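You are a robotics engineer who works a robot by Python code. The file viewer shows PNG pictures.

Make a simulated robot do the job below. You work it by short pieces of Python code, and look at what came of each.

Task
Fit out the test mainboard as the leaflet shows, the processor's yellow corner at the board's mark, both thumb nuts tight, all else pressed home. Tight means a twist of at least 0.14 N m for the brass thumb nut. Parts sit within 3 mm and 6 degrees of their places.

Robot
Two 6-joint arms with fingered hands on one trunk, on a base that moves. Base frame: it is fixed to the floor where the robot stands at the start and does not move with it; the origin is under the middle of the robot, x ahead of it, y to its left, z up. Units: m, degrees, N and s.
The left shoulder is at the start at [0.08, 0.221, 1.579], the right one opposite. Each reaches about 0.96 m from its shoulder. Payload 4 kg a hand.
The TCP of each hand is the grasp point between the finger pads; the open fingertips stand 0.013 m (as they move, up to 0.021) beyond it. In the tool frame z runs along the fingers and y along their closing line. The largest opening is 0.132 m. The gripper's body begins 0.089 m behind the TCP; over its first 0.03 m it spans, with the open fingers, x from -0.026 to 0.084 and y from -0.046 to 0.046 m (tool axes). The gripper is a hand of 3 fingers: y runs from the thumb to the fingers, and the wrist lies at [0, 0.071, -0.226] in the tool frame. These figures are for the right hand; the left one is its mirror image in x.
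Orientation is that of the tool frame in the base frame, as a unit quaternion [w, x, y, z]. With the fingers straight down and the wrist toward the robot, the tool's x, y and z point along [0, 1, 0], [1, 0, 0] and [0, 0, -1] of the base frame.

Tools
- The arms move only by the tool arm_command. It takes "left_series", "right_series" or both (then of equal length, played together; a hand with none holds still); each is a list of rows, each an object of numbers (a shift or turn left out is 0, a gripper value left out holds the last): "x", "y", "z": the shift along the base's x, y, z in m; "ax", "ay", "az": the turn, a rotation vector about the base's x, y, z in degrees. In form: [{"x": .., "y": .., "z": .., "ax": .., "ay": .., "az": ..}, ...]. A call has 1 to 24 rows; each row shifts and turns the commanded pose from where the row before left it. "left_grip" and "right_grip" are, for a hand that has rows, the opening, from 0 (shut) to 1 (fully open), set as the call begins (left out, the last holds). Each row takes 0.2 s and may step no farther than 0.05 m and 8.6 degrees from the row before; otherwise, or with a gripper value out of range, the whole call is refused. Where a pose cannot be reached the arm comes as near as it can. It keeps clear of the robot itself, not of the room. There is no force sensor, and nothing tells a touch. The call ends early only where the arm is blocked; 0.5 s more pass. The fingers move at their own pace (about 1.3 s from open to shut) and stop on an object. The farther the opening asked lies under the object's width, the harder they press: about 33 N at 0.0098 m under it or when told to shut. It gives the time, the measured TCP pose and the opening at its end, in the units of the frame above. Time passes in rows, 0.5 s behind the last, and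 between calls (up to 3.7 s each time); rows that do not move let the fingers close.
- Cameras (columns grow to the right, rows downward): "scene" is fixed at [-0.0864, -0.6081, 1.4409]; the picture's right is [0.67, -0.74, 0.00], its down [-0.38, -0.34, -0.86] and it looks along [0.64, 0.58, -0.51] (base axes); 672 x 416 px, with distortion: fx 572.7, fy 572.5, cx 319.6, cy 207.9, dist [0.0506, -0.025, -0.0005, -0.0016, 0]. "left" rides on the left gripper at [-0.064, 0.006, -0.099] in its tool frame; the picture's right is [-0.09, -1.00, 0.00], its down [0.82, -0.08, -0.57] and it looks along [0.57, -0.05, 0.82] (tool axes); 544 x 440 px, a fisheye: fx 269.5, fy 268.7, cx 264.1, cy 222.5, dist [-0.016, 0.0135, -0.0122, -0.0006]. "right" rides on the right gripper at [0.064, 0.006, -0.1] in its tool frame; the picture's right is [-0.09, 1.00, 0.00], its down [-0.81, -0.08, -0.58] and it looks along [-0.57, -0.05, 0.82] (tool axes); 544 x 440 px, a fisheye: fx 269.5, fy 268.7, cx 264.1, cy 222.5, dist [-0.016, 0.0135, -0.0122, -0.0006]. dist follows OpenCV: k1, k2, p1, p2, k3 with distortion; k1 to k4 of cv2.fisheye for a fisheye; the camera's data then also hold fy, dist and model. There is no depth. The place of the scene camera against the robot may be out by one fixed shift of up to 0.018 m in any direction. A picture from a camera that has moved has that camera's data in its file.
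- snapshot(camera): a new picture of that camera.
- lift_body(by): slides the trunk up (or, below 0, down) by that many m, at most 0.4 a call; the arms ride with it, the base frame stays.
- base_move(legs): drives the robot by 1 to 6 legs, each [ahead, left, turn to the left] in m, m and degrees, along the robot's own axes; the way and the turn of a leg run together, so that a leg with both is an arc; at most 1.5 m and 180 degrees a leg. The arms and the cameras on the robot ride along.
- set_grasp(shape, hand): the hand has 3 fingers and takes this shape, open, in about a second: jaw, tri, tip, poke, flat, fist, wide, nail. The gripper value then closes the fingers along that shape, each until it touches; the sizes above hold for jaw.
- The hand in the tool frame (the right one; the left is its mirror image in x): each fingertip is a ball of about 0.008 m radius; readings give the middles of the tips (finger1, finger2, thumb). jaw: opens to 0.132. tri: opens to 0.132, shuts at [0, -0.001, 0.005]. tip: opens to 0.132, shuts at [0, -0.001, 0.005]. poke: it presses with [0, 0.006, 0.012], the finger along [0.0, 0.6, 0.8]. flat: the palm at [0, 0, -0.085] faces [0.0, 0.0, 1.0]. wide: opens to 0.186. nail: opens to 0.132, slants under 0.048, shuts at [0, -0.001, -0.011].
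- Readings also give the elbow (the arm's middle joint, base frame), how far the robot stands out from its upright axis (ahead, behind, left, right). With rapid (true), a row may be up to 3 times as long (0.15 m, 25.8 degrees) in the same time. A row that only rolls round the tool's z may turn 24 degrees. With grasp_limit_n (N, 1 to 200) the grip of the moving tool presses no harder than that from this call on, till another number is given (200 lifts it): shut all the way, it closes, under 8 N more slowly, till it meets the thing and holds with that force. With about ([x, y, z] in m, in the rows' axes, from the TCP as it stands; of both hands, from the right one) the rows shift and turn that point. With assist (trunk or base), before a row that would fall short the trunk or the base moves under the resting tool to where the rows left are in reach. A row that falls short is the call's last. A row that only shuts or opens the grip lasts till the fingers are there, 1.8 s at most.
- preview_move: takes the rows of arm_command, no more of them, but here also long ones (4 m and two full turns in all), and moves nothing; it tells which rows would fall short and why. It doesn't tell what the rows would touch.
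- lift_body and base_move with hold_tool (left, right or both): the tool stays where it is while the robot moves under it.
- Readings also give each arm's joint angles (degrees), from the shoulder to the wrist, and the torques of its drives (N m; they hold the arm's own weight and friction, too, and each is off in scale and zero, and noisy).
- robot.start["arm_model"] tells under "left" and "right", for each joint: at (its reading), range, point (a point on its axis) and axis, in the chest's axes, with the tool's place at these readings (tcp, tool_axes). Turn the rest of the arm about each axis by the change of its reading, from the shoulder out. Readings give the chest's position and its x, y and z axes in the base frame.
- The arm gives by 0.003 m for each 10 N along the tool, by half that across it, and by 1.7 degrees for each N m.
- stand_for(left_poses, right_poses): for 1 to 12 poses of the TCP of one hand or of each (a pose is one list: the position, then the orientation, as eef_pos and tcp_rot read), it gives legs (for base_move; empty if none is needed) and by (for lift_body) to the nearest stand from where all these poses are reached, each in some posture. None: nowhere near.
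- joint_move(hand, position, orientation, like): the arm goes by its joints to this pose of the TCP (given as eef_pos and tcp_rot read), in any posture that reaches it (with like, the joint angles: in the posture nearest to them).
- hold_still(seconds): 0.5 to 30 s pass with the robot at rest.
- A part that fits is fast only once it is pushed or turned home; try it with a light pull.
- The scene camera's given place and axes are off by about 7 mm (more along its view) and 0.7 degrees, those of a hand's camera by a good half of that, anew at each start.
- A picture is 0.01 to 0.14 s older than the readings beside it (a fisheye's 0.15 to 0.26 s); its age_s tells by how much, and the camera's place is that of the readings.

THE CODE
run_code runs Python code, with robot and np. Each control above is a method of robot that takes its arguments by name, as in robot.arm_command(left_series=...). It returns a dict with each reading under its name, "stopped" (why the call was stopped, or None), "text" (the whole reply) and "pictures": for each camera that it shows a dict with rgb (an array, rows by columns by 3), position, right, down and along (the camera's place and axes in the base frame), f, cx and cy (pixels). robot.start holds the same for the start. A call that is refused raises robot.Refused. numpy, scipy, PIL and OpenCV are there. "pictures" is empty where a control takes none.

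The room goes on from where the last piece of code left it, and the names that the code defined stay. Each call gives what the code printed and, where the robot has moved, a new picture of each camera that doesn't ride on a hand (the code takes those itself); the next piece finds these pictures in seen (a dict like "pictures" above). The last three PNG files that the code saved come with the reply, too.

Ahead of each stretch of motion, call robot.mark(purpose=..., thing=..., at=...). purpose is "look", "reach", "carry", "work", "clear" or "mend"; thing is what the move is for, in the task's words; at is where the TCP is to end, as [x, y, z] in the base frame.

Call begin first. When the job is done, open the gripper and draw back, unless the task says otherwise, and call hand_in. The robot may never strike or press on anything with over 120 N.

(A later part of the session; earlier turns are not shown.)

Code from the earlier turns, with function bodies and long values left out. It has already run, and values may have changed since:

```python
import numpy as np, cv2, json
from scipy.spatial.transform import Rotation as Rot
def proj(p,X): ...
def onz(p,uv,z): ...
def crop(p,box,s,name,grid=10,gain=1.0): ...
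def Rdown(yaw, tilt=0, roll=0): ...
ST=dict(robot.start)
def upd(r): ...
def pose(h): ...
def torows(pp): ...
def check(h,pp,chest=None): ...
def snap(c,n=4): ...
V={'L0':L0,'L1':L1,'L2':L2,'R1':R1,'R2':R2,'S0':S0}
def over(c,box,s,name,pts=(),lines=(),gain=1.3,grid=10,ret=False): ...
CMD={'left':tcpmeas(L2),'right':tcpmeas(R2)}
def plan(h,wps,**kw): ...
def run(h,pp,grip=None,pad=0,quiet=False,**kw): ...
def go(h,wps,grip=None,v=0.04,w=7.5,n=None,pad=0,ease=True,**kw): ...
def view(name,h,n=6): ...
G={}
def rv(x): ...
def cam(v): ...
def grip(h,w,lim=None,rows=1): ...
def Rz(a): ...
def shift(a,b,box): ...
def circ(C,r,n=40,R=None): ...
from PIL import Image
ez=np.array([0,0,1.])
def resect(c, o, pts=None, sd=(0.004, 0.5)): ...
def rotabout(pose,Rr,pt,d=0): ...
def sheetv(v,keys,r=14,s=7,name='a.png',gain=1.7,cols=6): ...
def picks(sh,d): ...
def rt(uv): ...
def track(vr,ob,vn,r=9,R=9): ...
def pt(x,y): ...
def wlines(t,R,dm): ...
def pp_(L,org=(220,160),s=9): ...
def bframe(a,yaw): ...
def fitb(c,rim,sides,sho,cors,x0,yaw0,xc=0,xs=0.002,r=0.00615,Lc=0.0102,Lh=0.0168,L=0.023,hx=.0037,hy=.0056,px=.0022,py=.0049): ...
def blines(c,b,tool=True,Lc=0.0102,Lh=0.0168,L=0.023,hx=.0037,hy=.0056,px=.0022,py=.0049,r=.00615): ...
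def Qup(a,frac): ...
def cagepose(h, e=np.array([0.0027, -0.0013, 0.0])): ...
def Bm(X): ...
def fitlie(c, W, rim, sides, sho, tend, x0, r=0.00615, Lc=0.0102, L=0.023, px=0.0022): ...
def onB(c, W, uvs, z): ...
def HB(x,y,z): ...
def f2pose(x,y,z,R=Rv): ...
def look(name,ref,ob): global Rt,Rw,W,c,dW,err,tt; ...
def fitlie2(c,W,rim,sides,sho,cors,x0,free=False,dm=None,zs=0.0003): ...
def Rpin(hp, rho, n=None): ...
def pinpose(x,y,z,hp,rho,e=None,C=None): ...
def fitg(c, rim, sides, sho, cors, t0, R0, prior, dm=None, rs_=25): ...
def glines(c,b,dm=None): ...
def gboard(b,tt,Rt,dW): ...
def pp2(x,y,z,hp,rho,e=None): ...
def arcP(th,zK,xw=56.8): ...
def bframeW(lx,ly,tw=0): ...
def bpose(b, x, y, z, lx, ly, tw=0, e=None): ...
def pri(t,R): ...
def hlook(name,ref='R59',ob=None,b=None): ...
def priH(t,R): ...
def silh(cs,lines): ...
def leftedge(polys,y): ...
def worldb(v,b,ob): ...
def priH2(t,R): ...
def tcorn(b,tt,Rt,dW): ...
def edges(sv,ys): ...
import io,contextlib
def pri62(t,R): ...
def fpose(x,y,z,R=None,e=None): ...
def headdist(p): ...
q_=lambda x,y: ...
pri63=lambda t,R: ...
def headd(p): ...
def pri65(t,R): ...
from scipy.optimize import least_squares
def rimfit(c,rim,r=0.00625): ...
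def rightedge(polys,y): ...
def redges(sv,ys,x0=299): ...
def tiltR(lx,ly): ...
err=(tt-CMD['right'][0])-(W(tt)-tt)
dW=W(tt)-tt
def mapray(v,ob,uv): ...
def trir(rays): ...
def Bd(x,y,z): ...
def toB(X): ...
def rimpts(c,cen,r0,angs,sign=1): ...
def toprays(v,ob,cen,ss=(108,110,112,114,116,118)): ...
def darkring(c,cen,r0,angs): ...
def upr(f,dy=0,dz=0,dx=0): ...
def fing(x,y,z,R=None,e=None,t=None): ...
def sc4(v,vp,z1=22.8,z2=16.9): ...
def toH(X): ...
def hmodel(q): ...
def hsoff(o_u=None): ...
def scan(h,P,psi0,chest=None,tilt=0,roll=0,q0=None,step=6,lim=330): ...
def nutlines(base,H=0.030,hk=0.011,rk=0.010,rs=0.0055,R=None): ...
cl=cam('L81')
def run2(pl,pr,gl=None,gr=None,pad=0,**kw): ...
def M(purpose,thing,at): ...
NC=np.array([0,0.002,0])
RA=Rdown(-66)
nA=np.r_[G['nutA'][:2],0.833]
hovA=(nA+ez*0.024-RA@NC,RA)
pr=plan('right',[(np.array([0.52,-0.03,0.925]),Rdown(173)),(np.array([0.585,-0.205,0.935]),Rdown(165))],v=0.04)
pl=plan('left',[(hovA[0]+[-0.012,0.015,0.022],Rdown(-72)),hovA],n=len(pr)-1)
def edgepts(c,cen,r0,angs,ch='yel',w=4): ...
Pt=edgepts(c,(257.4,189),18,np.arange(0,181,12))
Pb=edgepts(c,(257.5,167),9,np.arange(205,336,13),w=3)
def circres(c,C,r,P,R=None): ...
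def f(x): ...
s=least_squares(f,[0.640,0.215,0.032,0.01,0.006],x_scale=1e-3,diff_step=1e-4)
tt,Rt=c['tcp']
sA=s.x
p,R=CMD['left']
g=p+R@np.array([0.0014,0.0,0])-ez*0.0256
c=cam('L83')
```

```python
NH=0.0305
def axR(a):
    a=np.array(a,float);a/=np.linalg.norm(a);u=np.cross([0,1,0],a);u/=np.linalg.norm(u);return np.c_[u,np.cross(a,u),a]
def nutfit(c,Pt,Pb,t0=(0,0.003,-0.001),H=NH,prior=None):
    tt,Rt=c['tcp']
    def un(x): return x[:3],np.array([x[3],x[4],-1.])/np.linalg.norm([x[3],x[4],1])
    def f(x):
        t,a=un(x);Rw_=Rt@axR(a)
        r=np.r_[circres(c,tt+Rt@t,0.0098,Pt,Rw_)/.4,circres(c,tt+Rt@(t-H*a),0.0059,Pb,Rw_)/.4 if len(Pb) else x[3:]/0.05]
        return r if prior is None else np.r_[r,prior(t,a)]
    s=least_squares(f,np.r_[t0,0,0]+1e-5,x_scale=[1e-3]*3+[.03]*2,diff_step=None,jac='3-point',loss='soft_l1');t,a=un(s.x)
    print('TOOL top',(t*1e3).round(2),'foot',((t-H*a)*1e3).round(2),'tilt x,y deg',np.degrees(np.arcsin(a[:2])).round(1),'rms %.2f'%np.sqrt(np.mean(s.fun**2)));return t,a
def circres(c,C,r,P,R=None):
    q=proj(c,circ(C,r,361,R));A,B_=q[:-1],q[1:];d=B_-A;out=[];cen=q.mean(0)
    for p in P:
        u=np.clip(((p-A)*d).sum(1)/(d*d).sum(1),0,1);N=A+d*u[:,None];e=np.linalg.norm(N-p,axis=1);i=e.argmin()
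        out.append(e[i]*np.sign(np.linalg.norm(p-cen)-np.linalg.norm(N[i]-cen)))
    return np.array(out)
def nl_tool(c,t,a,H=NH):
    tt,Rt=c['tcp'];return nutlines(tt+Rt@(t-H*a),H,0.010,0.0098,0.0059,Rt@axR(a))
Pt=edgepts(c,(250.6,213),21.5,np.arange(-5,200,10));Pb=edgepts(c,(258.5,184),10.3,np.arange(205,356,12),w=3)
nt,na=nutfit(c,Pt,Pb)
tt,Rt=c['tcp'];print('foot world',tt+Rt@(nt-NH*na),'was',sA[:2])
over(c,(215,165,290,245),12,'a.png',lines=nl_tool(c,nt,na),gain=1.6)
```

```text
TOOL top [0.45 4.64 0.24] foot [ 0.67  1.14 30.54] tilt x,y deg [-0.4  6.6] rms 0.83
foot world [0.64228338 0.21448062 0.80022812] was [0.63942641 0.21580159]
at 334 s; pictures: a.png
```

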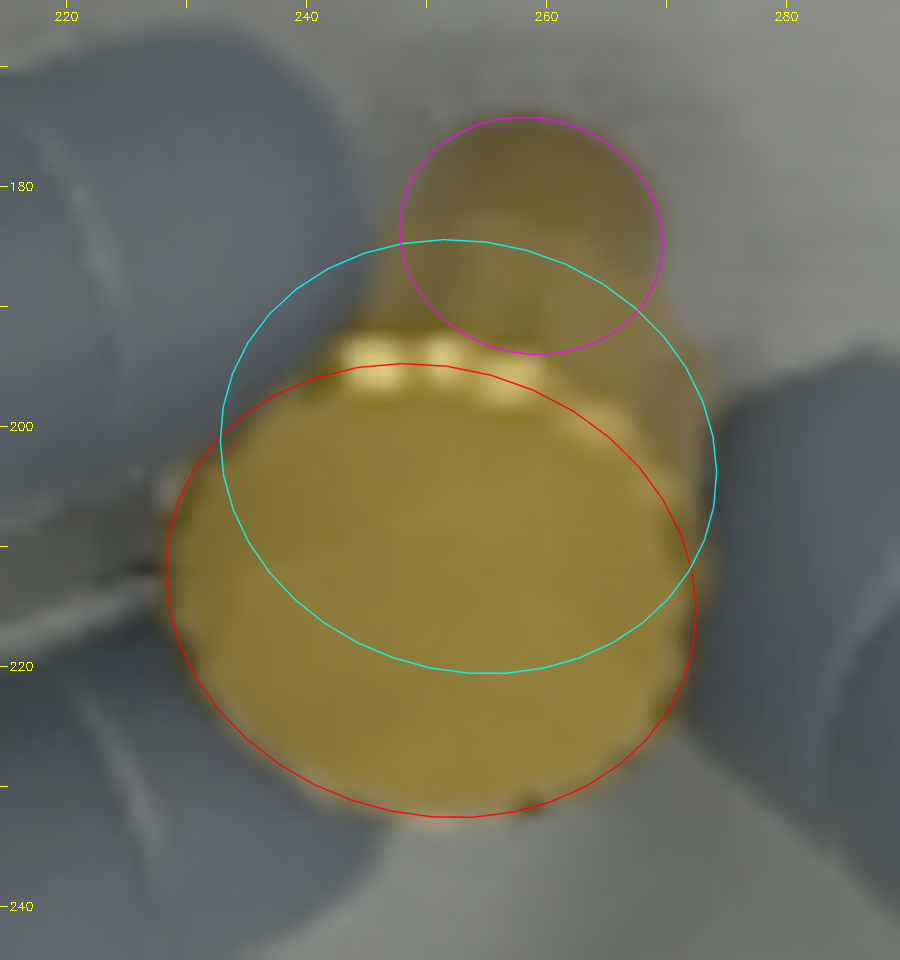

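```python
def align(R,a,to=ez):
    v=R@a;ax=np.cross(v,to);n=np.linalg.norm(ax);return rv(ax/max(n,1e-12)*np.arcsin(n))@R
def nutpose(foot,psi,e=np.zeros(3),t=None,a=None):
    t=nt if t is None else t;a=na if a is None else a
    R=align(Rdown(psi),a);return (np.array(foot)-R@(t-NH*a)-e,R)
SR=np.array(G['studR']);SL=np.array(G['studL'])
p,R=CMD['left'];hv=nutpose(SR+ez*0.007,-60)
M('carry','brass thumb nut',nutpose(SR-ez*0.001,-60)[0])
pp=plan('left',[(p+ez*0.025,R),(p+[-0.012,-0.03,0.062],nutpose(SR,-65)[1]),(np.array([0.56,0.06,0.902]),hv[1]),(hv[0]+[0.008,0.002,0.018],hv[1]),hv],v=0.04)
print(len(pp),check('left',pp))
run('left',pp,pad=3)
view('L84','left',10);c=cam('L84');print(ST['left_fingertips'])
Image.fromarray(cv2.resize(c['rgb'],None,fx=2,fy=2,interpolation=cv2.INTER_CUBIC)).save('b.png')
over(c,(215,140,290,245),9,'a.png',lines=nl_tool(c,nt,na)+[[SR,SR-ez*0.008]],gain=1.6)
```

```text
10 ([29, 22, 17, 13, 10, 7, 4, 3, 2, 4], array([ -36.,    5.,    0.,   74.,  -13., -110.,  -25.]))
left t336.2 at [0.5003 0.0216 0.8793] err mm [-0.2 -0.9  1.4] deg [-0.19  0.46 -0.06] w 0.0138 q [-36.1, 4.8, 0.0, 74.5, -13.0, -110.2, -25.3] tau [1.54, 10.75, 0.77, 5.88, -0.16, -0.38, -0.21] stopped None
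[[-0.0126, 0.015, 0.0046], [0.0117, 0.0119, 0.0039], [-0.0002, -0.0115, 0.0031]]
at 336 s; pictures: scene, b.png, a.png
```

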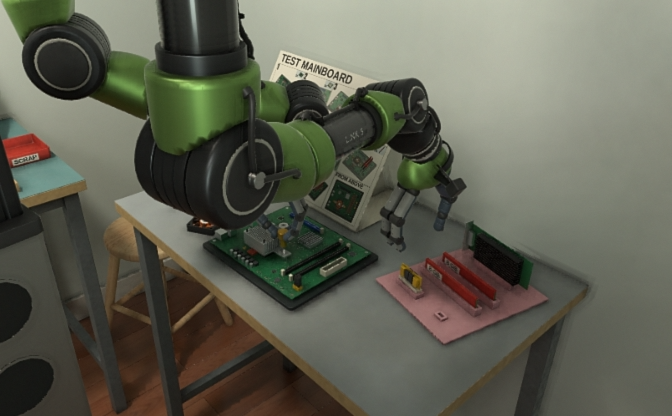

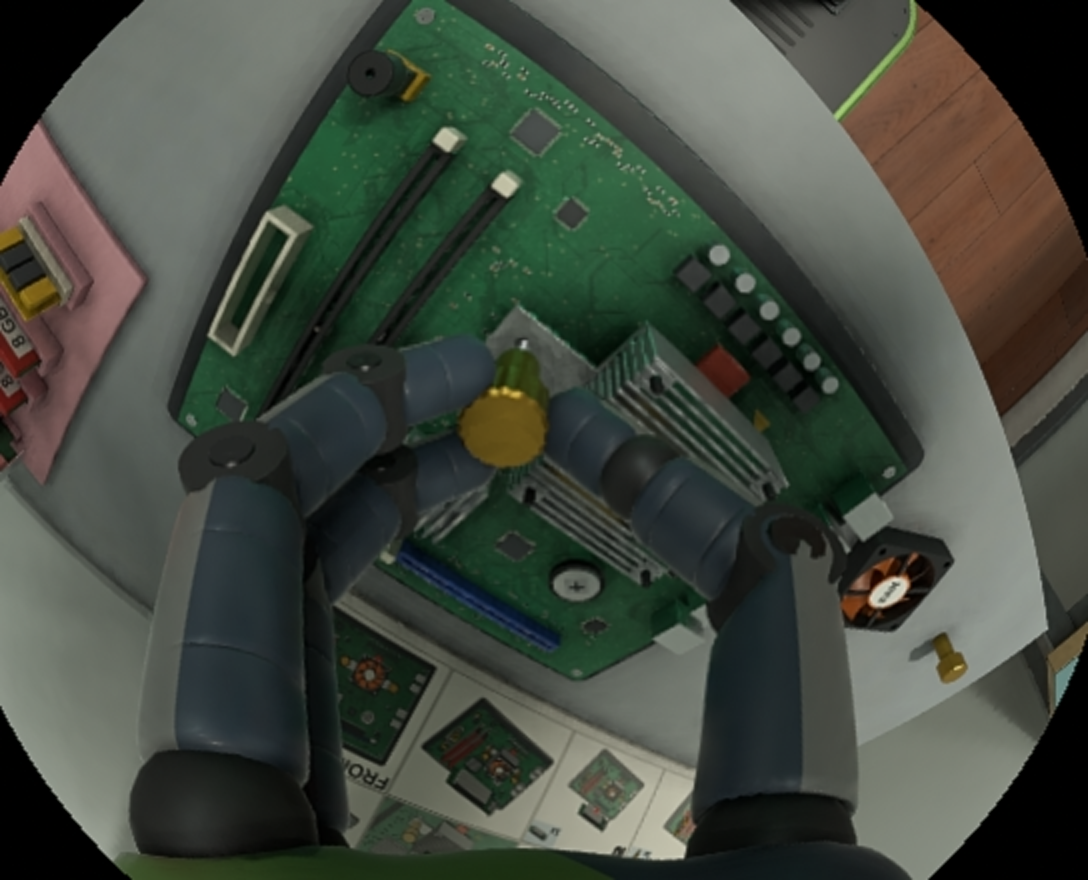

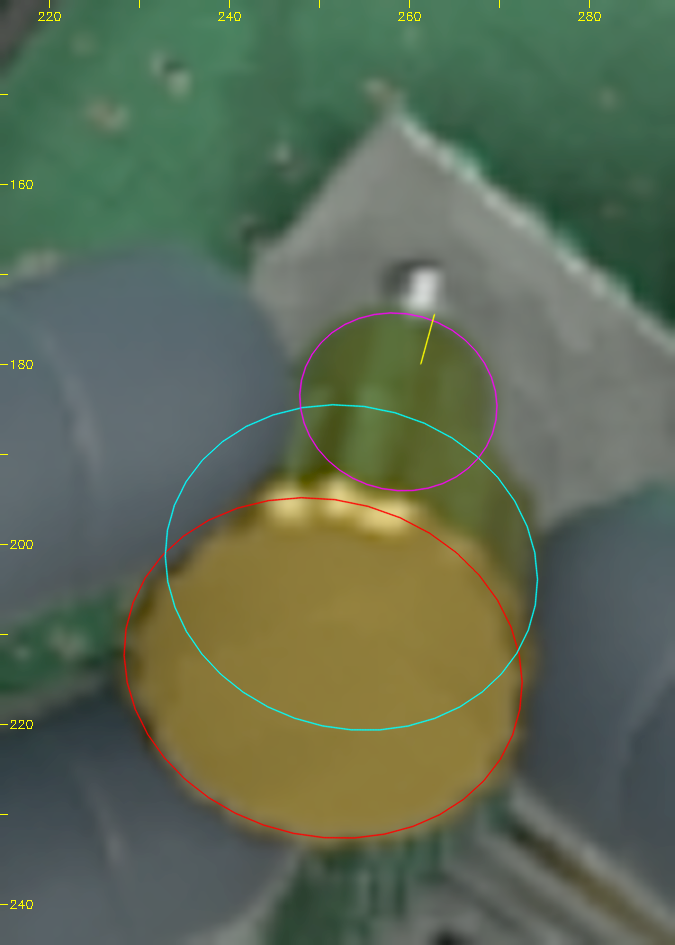

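```python
s84=sheetv('L84',['r1n','r2n','cA','cB','sNR','sFR','sNL','sFL','cD','cE','coin','fan','nutB','wNR','wFR','wNL'],name='a.png')
crop(c,(238,160,280,200),22,'b.png',gain=1.6)
print(shift(V['L83'],V['L84'],(236,192,266,228)))
```

```text
(array([0.75, 0.76], dtype=float32), 0.956)
at 336 s; pictures: a.png, b.png
```

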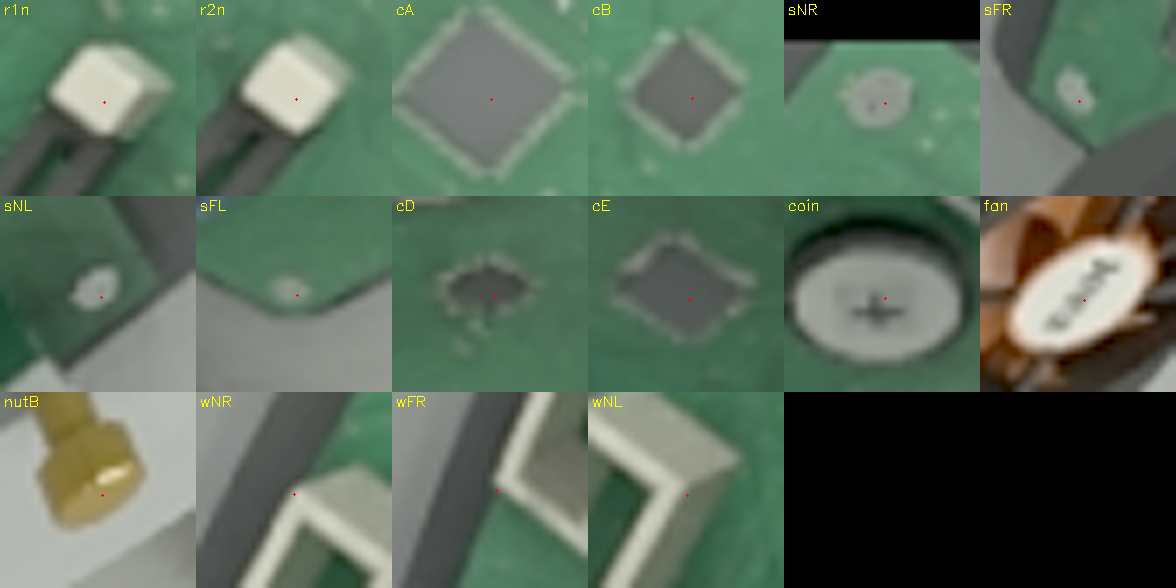

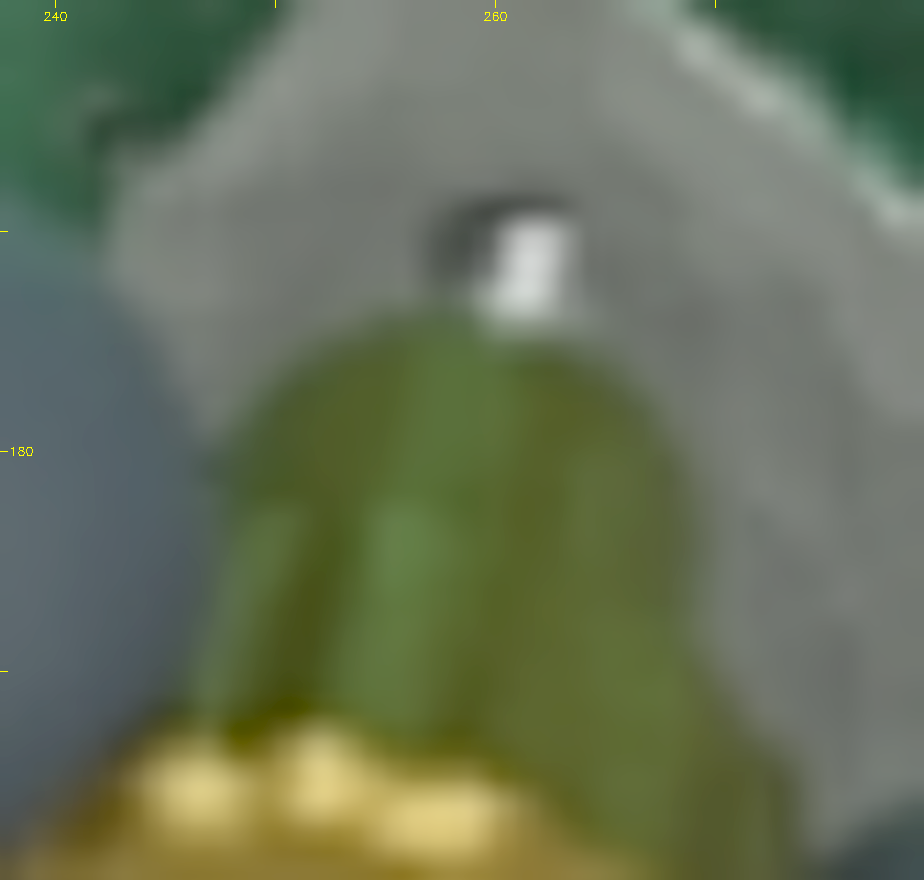

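```python
o84=picks(s84,dict(r1n=(95,93),r2n=(288,90),cA=(483,93),cB=(685,90),sNR=(880,97),sFR=(1075,92),sNL=(97,289),sFL=(290,289),cD=(487,287),cE=(683,287),fan=(1082,293)))
c=cam('L84');W,Rw=resect(c,o84);tt,Rt=c['tcp']
Pt=edgepts(c,(251,213.5),21.5,np.arange(-5,200,10));Pb=edgepts(c,(258.7,184),10.3,np.r_[np.arange(215,262,10),np.arange(300,356,10)],w=3)
nt,na=nutfit(c,Pt,Pb,prior=lambda t,a:[((t-NH*a)[2]-0.0298)/0.0004,((t-0.004*a)[0]+0.0012)/0.0008])
foot=tt+Rt@(nt-NH*na);print('foot-stud',((foot-W(SR))*1e3).round(2),'axis',(Rw.T@Rt@na).round(3),'stud base px',proj(c,W(SR-ez*0.0085)[None]))
over(c,(238,160,280,200),22,'b.png',lines=nl_tool(c,nt,na)+[circ(W(SR-ez*0.0085),0.002),circ(W(SR),0.002)],gain=1.6)
view('R90','right',20);cr=cam('R90');uv=proj(cr,SR[None])[0];print(uv)
crop(cr,(int(uv[0])-30,int(uv[1])-25,int(uv[0])+30,int(uv[1])+35),15,'a.png',gain=1.8)
```

```text
t [0.5001 0.0206 0.8784] ypr [-0.05  0.08 -0.04] sd [0.18 0.19 0.32] [0.12 0.16 0.06] rms px 0.18
world seen shifted by mm [-0.08 -0.97 -0.61] {'r1n': [0.2, 0.1], 'r2n': [0.1, -0.0], 'cA': [-0.0, -0.3], 'cB': [-0.1, -0.3], 'sNR': [-0.2, 0.0], 'sFR': [0.1, -0.0], 'sNL': [-0.3, 0.1], 'sFL': [0.2, -0.2], 'cD': [0.3, 0.1], 'cE': [-0.0, 0.3], 'fan': [-0.3, 0.1]}
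TOOL top [-0.15  4.39 -0.6 ] foot [ 0.53  1.25 29.73] tilt x,y deg [-1.3  5.9] rms 0.82
foot-stud [-0.57 -0.06  9.57] axis [-0.011  0.005  1.   ] stud base px [[261.74848762 172.56411035]]
[388.95766996 294.8827997 ]
at 336 s; pictures: b.png, a.png
```

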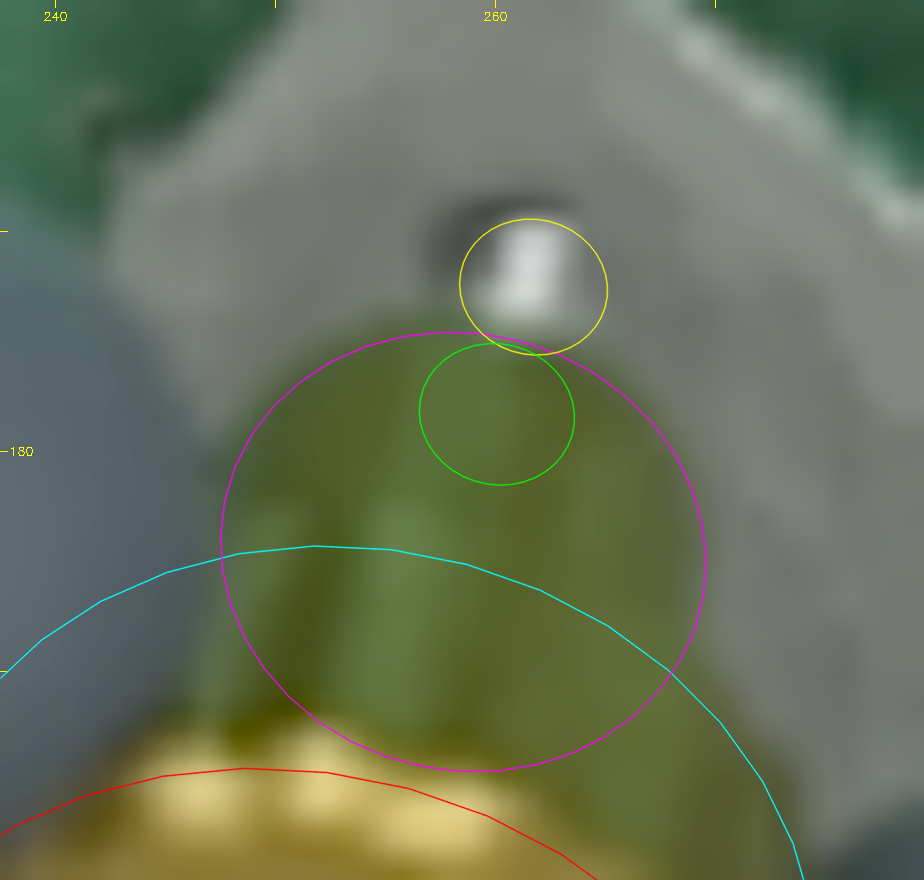

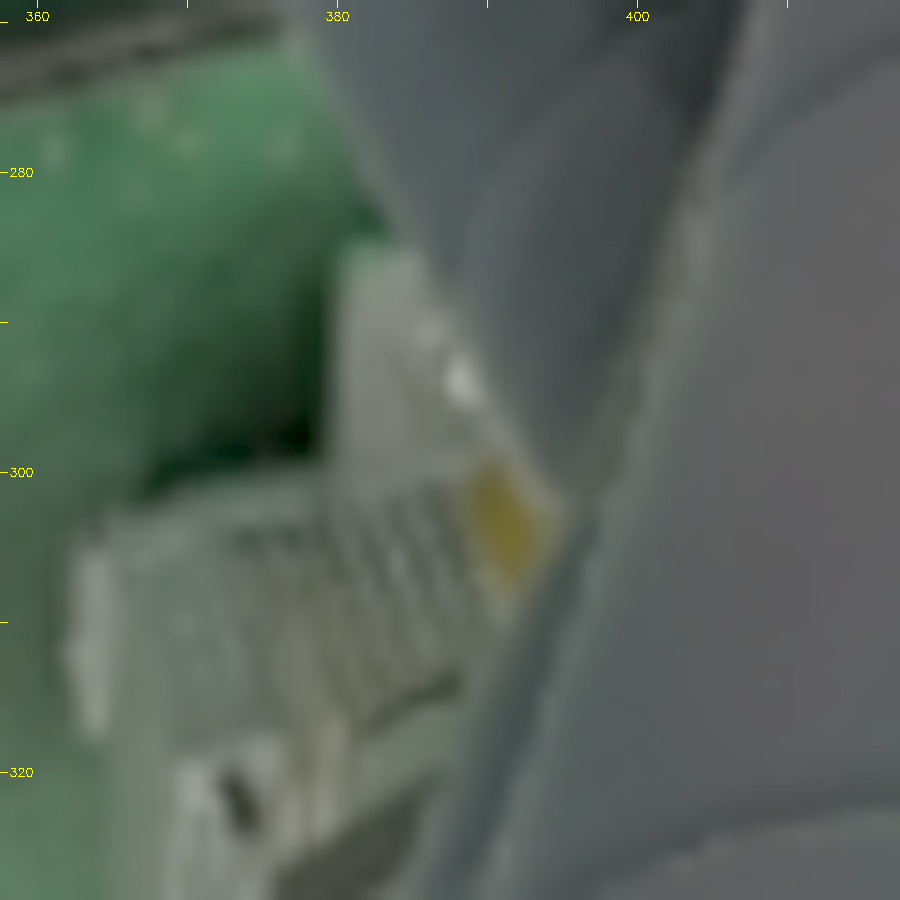

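```python
p,R=CMD['left'];d=np.array([0.0005,-0.0002,0])
run('left',[(p,R),(p+d-ez*0.005,R),(p+d-ez*0.0095,R),(p+d-ez*0.013,R)],pad=3)
def lookL(name,ref,ob,n=8):
    global c,W,Rw,tt,Rt,err,dW
    if name not in V: view(name,'left',n)
    c=cam(name);o=track(ref,ob,name)
    with contextlib.redirect_stdout(io.StringIO()): W,Rw=resect(c,o)
    tt,Rt=c['tcp'];dW=W(tt)-tt;err=(tt-CMD['left'][0])-dW
    e=[np.linalg.norm(proj(c,W(G[k])[None])[0]-o[k]) for k in o]
    print(name,'n',len(o),'max res %.1f'%max(e),'err',(err*1e3).round(2),'tips',c['st']['left_fingertips']);return o
def nutlook(S,cen=None,prior=True):
    global nt,na
    t0=proj(c,(tt+Rt@nt)[None])[0];b0=proj(c,(tt+Rt@(nt-NH*na))[None])[0]
    for it in range(2):
        Pt=edgepts(c,t0+[0,0.5],21.5,np.arange(-5,200,10));Pb=edgepts(c,b0,10.3,np.arange(215,346,10),w=3)
        with contextlib.redirect_stdout(io.StringIO() if it==0 else sys.stdout):
            nt,na=nutfit(c,Pt,Pb,t0=nt,prior=lambda t,a:[((t-0.004*a)[0]+0.0008)/0.0005])
        t0=proj(c,(tt+Rt@nt)[None])[0];b0=proj(c,(tt+Rt@(nt-NH*na))[None])[0]
    foot=tt+Rt@(nt-NH*na);print('foot-stud',((foot-W(S))*1e3).round(2),'top-stud',((tt+Rt@nt-W(S))*1e3).round(2),'axis',(Rw.T@Rt@na).round(3))
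import sys
o85L=lookL('L85','L84',o84);nutlook(SR)
over(c,(215,150,295,245),10,'a.png',lines=nl_tool(c,nt,na)+[circ(W(SR-ez*0.0085),0.002),circ(W(SR),0.002)],gain=1.6)
V['S58']=snap('scene',30); G['dv_S58']=G['dv_S0'];crop(cam('S58'),(265,212,305,258),20,'b.png',gain=1.6)
```

```text
left t337.5 at [0.501  0.02   0.8695] err mm [ 0.  -2.3  4.6] deg [-0.33  0.54 -0.07] w 0.0138 q [-36.1, 5.6, 0.0, 71.8, -12.8, -108.2, -24.8] tau [1.27, 9.26, 0.0, 4.16, -0.29, 0.19, -0.12] stopped None
L85 n 8 max res 0.4 err [-0.61 -0.96  4.22] tips [[-0.0118, 0.0145, 0.0039], [0.0117, 0.0119, 0.0039], [-0.0001, -0.013, 0.0028]]
TOOL top [-0.07  3.75 -1.56] foot [-0.09  1.42 28.85] tilt x,y deg [0.  4.4] rms 0.80
foot-stud [-0.92 -1.74 -0.06] top-stud [-1.04 -0.41 30.42] axis [-0.005  0.042  0.999]
at 338 s; pictures: scene, a.png, b.png
```

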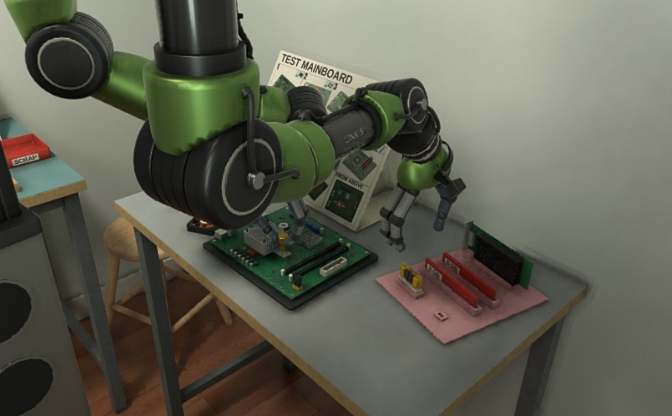

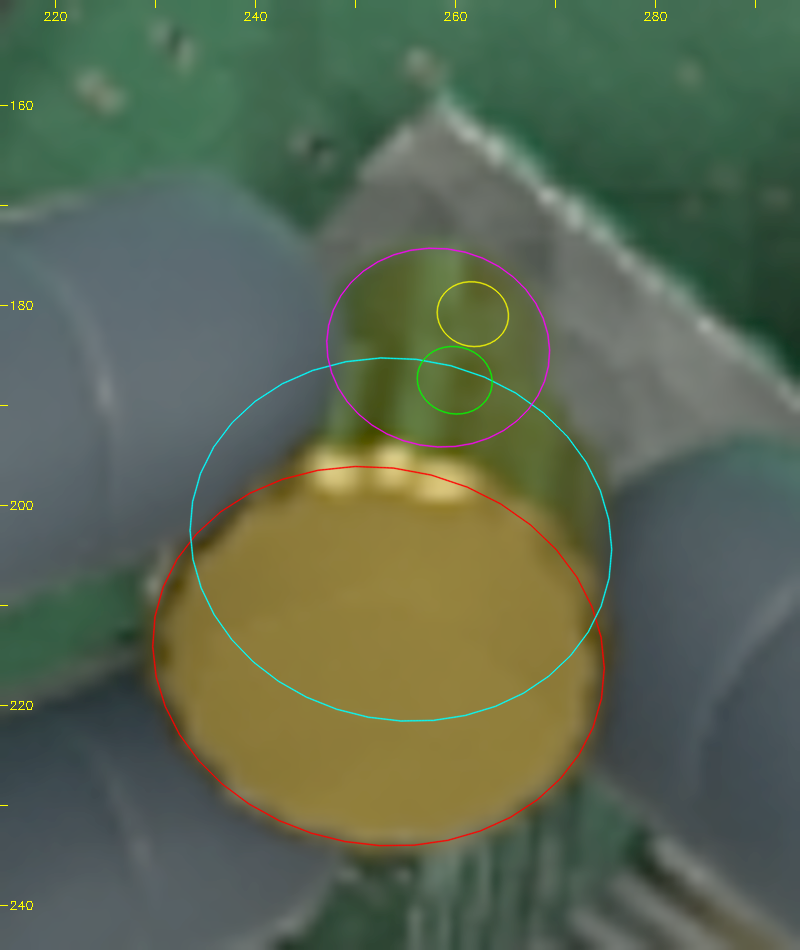

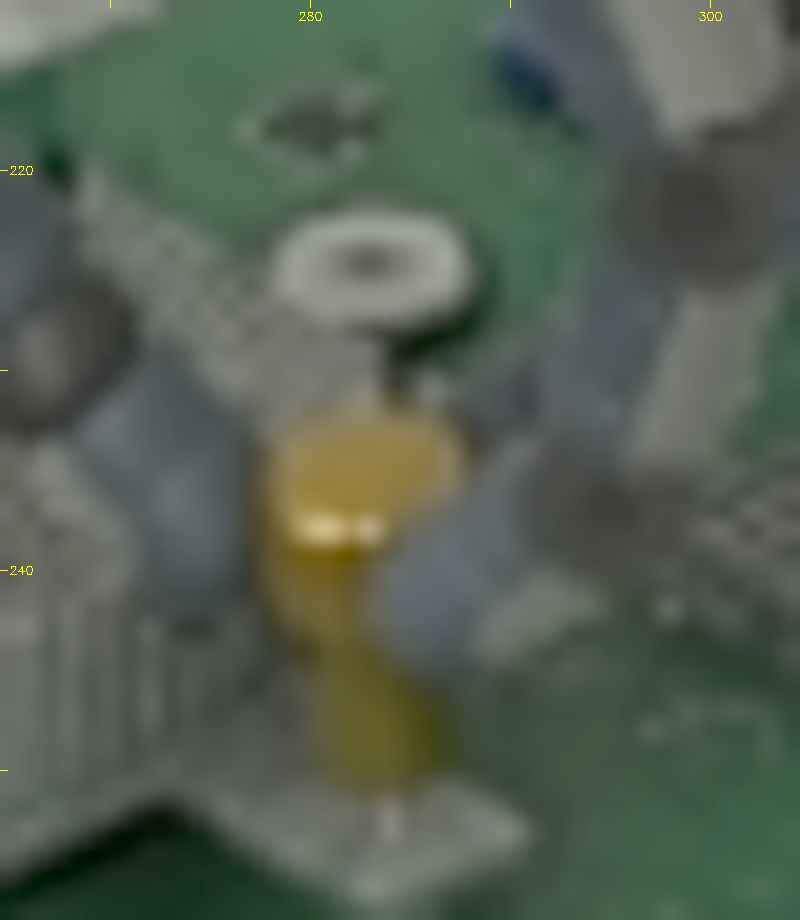

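```python
p,R=CMD['left'];d=np.array([0.0008,0.0016,0])
run('left',[(p,R),(p+d*0.5+ez*0.002,R),(p+d+ez*0.002,R),(p+d+ez*0.0005,R)],pad=3)
o86L=lookL('L86','L84',o84);nutlook(SR)
over(c,(215,150,295,245),10,'a.png',lines=nl_tool(c,nt,na)+[circ(W(SR-ez*0.0085),0.002),circ(W(SR),0.002)],gain=1.6)
V['S59']=snap('scene',30); G['dv_S59']=G['dv_S0'];crop(cam('S59'),(265,212,305,258),20,'b.png',gain=1.6)
```

```text
left t338.9 at [0.502  0.0229 0.8691] err mm [ 0.2 -1.   3.7] deg [-0.43  0.51 -0.21] w 0.0137 q [-35.9, 5.5, 0.0, 71.9, -12.8, -108.1, -25.1] tau [1.32, 8.4, 0.36, 3.46, -0.48, 0.11, -0.06] stopped None
L86 n 9 max res 0.4 err [-0.73 -1.44  3.63] tips [[-0.0118, 0.0145, 0.0039], [0.0117, 0.0119, 0.0039], [-0.0001, -0.013, 0.0028]]
TOOL top [ 1.22  3.45 -0.96] foot [-0.73  1.96 29.44] tilt x,y deg [3.7 2.8] rms 1.54
foot-stud [-0.49 -1.51 -0.65] top-stud [ 0.68  1.53 29.68] axis [0.035 0.099 0.994]
at 339 s; pictures: scene, a.png, b.png
```

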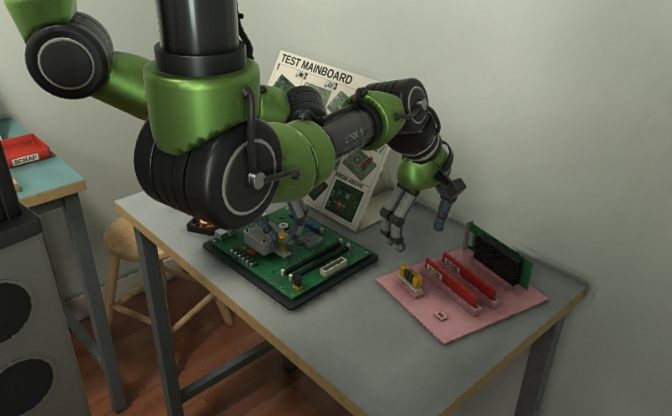

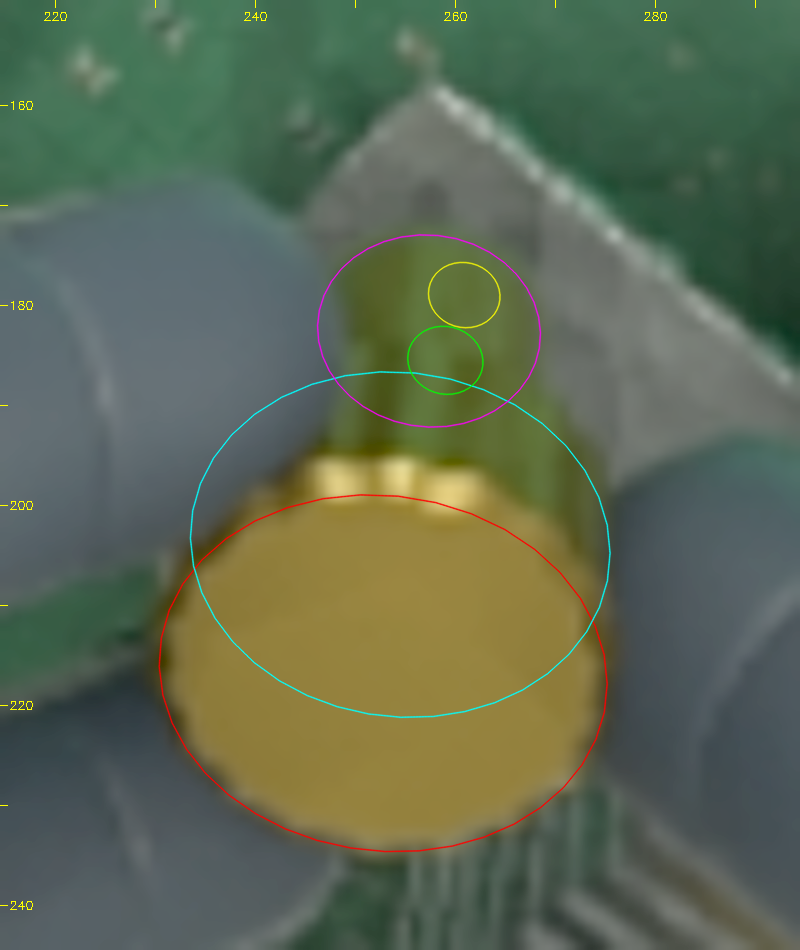

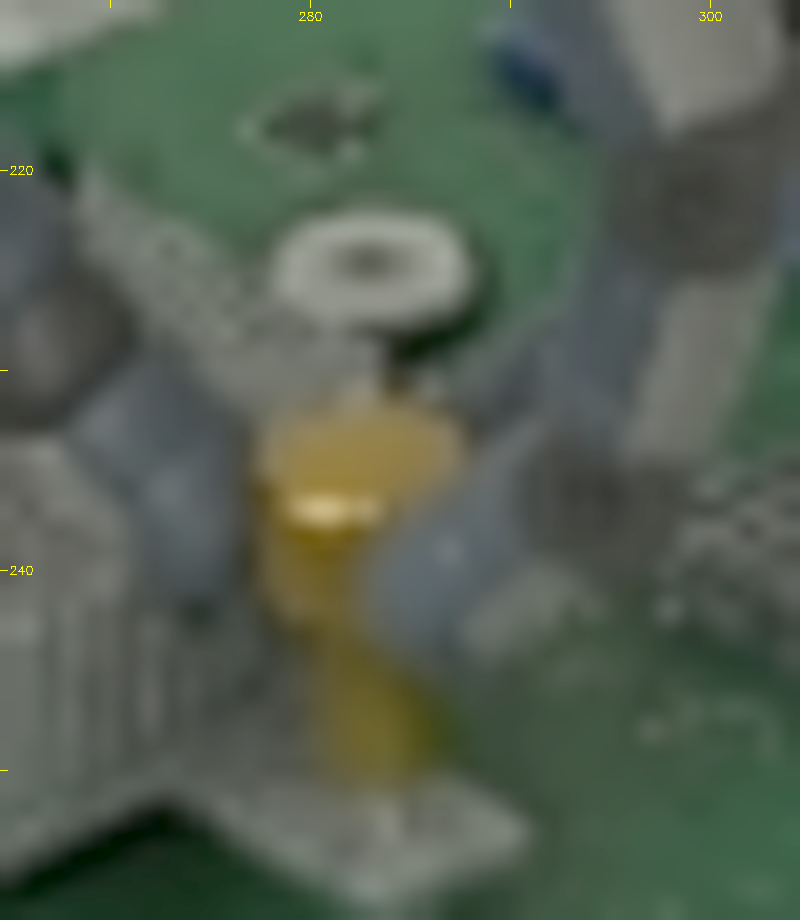

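```python
ims=[]
for v in('L84','L85','L86'):
    c_=cam(v);im=over(c_,(240,152,285,202),9,'a.png',gain=1.8);ims.append(im)
    k=dict(c_);d=(c_['rgb'][...,1].astype(float)+c_['rgb'][...,0])/2-c_['rgb'][...,2];k['rgb']=np.dstack([np.clip(d*6,0,255).astype(np.uint8)]*3)
    ims.append(over(k,(240,152,285,202),9,'a.png',gain=1.0))
Image.fromarray(np.vstack([np.hstack(ims[0::2]),np.hstack(ims[1::2])])).save('a.png')
ims=[]
for v in('S57','S58','S59'):
    ims.append(over(cam(v),(275,238,295,262),20,'b.png',lines=[circ(SR,0.002),circ(SR-ez*0.0085,0.002)] if v=='S57' else [],gain=1.5))
Image.fromarray(np.hstack(ims)).save('b.png')
```

```text
at 339 s; pictures: a.png, b.png
```

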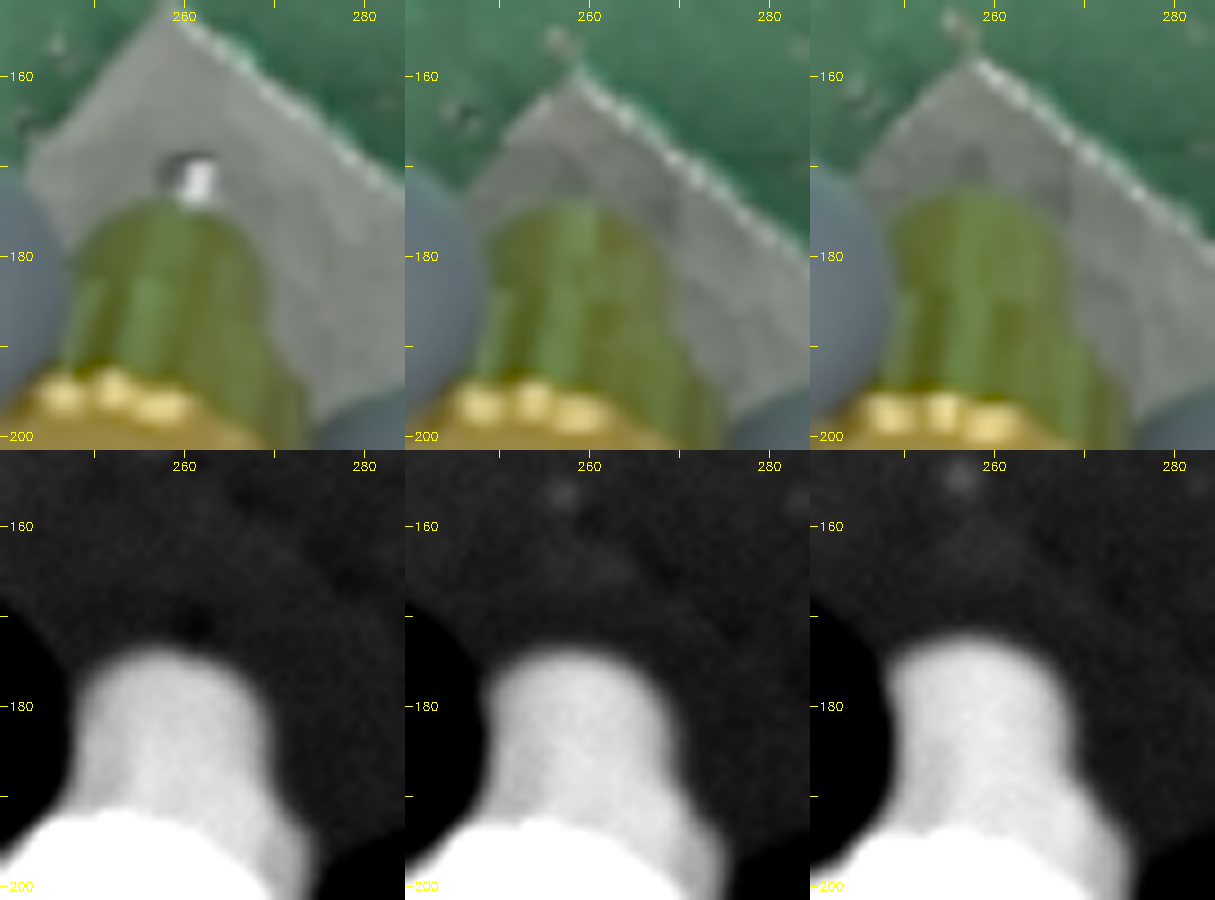

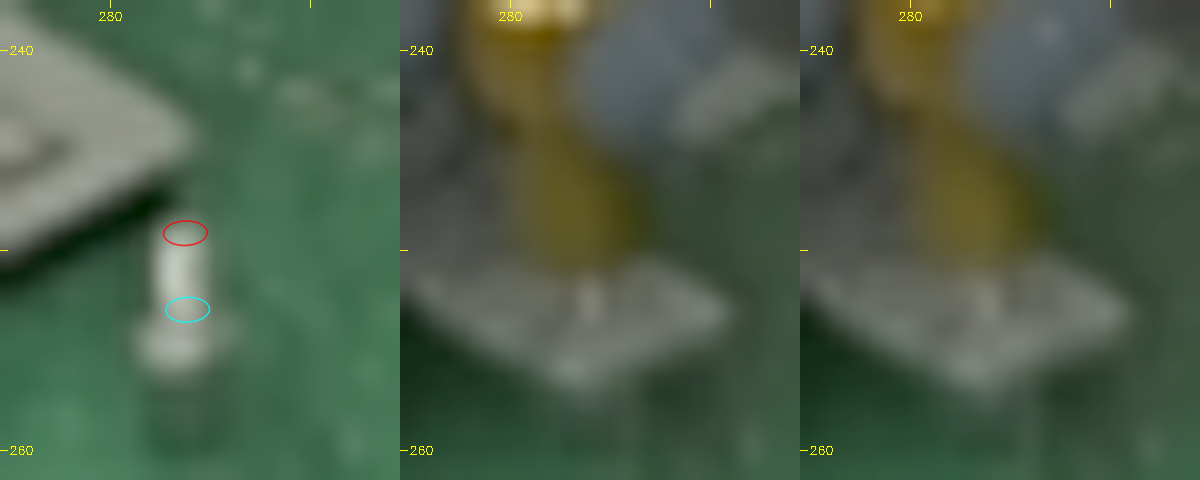

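```python
def nutlook(S,zt=-0.0012,sz=0.0005,quiet=False):
    global nt,na
    for it in range(3):
        t0=proj(c,(tt+Rt@nt)[None])[0];b0=proj(c,(tt+Rt@(nt-NH*na))[None])[0]
        Pt=edgepts(c,t0+[0,0.0],21.0,np.arange(-5,200,10),w=4);Pb=edgepts(c,b0,10.3,np.arange(235,346,10),w=3)
        with contextlib.redirect_stdout(io.StringIO() if it<2 else sys.stdout):
            nt,na=nutfit(c,Pt,Pb,t0=nt,prior=lambda t,a:[(t[2]-zt)/sz])
    foot=tt+Rt@(nt-NH*na);fs=foot-W(S);print('foot-stud',(fs*1e3).round(2),'top-stud',((tt+Rt@nt-W(S))*1e3).round(2),'axis',(Rw.T@Rt@na).round(3));return fs,Rw.T@Rt@na
nt,na=np.array([0,0.0037,-0.0015]),np.array([0.03,0.07,-0.997])
fs,ax=nutlook(SR,zt=-0.0016)
p,R=CMD['left'];footc=p+R@(nt-NH*na)
Rr=align(np.eye(3),ax)
w1=(p+ez*0.0032,R);w2=rotabout(w1,Rr,footc+ez*0.0032,np.r_[-fs[:2]*0.6+[-0.0001,-0.0002],0])
print(np.degrees(Rot.from_matrix(Rr).as_rotvec()),check('left',[w1,w2]))
run('left',[(p,R),w1,w2],pad=3)
o87L=lookL('L87','L84',o84);fs,ax=nutlook(SR,zt=-0.0016)
over(c,(215,150,295,245),10,'a.png',lines=nl_tool(c,nt,na)+[circ(W(SR-ez*0.0085),0.002),circ(W(SR),0.002)],gain=1.6)
```

```text
TOOL top [ 0.89  3.44 -0.98] foot [-0.72  1.98 29.45] tilt x,y deg [3.  2.7] rms 0.90
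foot-stud [-0.47 -1.53 -0.65] top-stud [ 0.39  1.38 29.7 ] axis [0.025 0.094 0.995]
[ 5.41676113 -1.45072663  0.        ] ([6, 4], array([ -39.,    7.,    0.,   69.,  -16., -110.,  -21.]))
left t340.8 at [0.5003 0.0228 0.8695] err mm [-0.9  1.   0.6] deg [-0.26  0.14  0.11] w 0.0128 q [-39.2, 6.8, 0.0, 69.6, -15.8, -110.2, -20.6] tau [0.46, 9.81, 0.57, 5.84, -0.31, -0.61, -0.19] stopped None
L87 n 7 max res 0.9 err [-0.64 -0.45  0.27] tips [[-0.0118, 0.0145, 0.0039], [0.0122, 0.013, 0.0047], [-0.0001, -0.013, 0.0028]]
TOOL top [1.65 3.64 0.18] foot [-0.79  1.76 30.53] tilt x,y deg [4.6 3.5] rms 1.62
foot-stud [-0.06  0.43 -1.92] top-stud [ 0.75  0.45 28.57] axis [ 0.023 -0.002  1.   ]
at 341 s; pictures: scene, a.png
```

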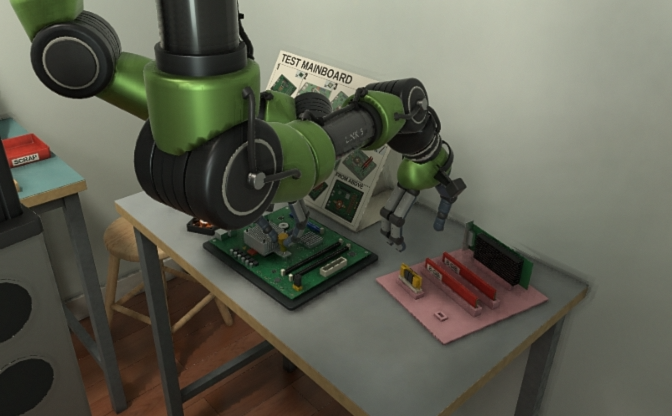

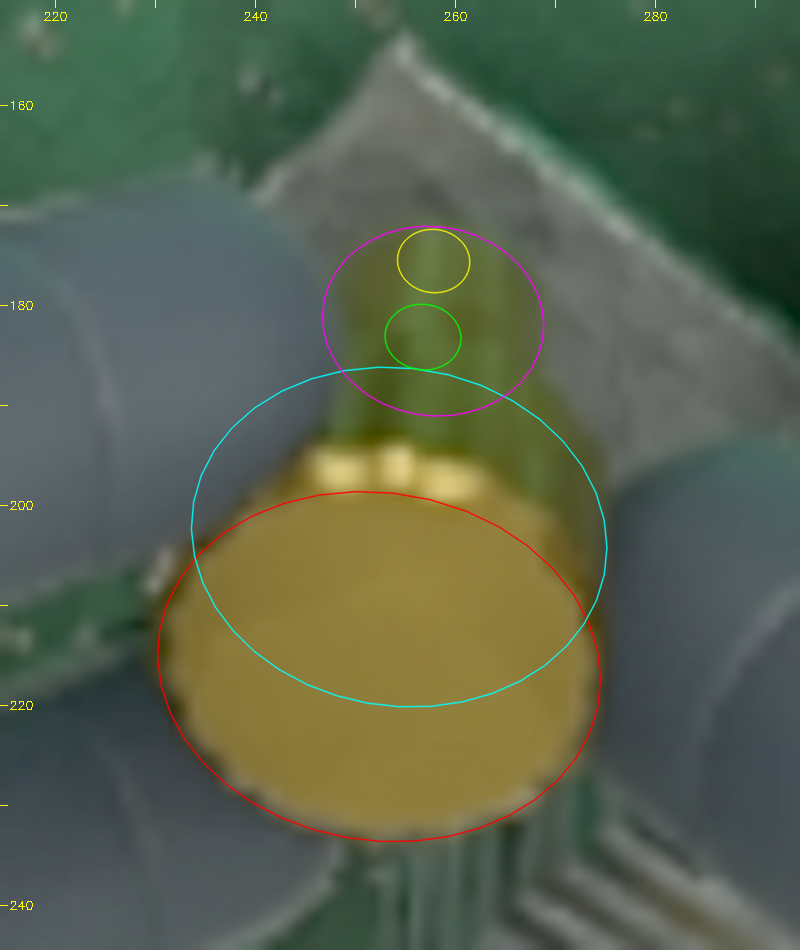

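```python
def psi_of(R): return np.degrees(np.arctan2(R[1,1],R[0,1]))
def turnpath(h,axis,ang,dz=0,step=8.4,d=np.zeros(3),start=None):
    p0_=CMD[h] if start is None else start;n=int(np.ceil(abs(ang)/step))
    return [rotabout(p0_,Rz(ang*i/n),np.array(axis),(ez*dz+d)*i/n) for i in range(n+1)]
p,R=CMD['left'];axp=SR-np.r_[err[:2],0]
M('work','brass thumb nut',p-ez*0.005)
st=(p-ez*0.003,R)
pp=[(p,R)]+turnpath('left',axp,-48,-0.001,start=st);print(check('left',pp))
run('left',pp,pad=3)
view('L88','left',8);c=cam('L88')
s88=sheetv('L88',['r1n','r2n','r1f','r2f','cA','cB','sNR','sFR','sNL','sFL','cD','cE','fan','pp'],name='a.png')
crop(c,(215,150,295,245),10,'b.png',gain=1.6)
V['S60']=snap('scene',30); G['dv_S60']=G['dv_S0'];crop(cam('S60'),(265,212,305,258),20,'c.png',gain=1.6)
```

```text
([4, 5, 6, 9, 12, 15, 19, 23], array([-43.,   1.,   0.,  76., -35., -92., -60.]))
left t342.8 at [0.5044 0.0214 0.8654] err mm [ 0.3 -1.5  0.5] deg [-0.01  0.34  0.01] w 0.0129 q [-43.1, 0.8, 0.0, 76.0, -34.6, -91.6, -60.3] tau [1.29, 5.5, 0.51, 4.78, -0.29, -1.36, -0.81] stopped None
at 343 s; pictures: scene, a.png, b.png, c.png
```

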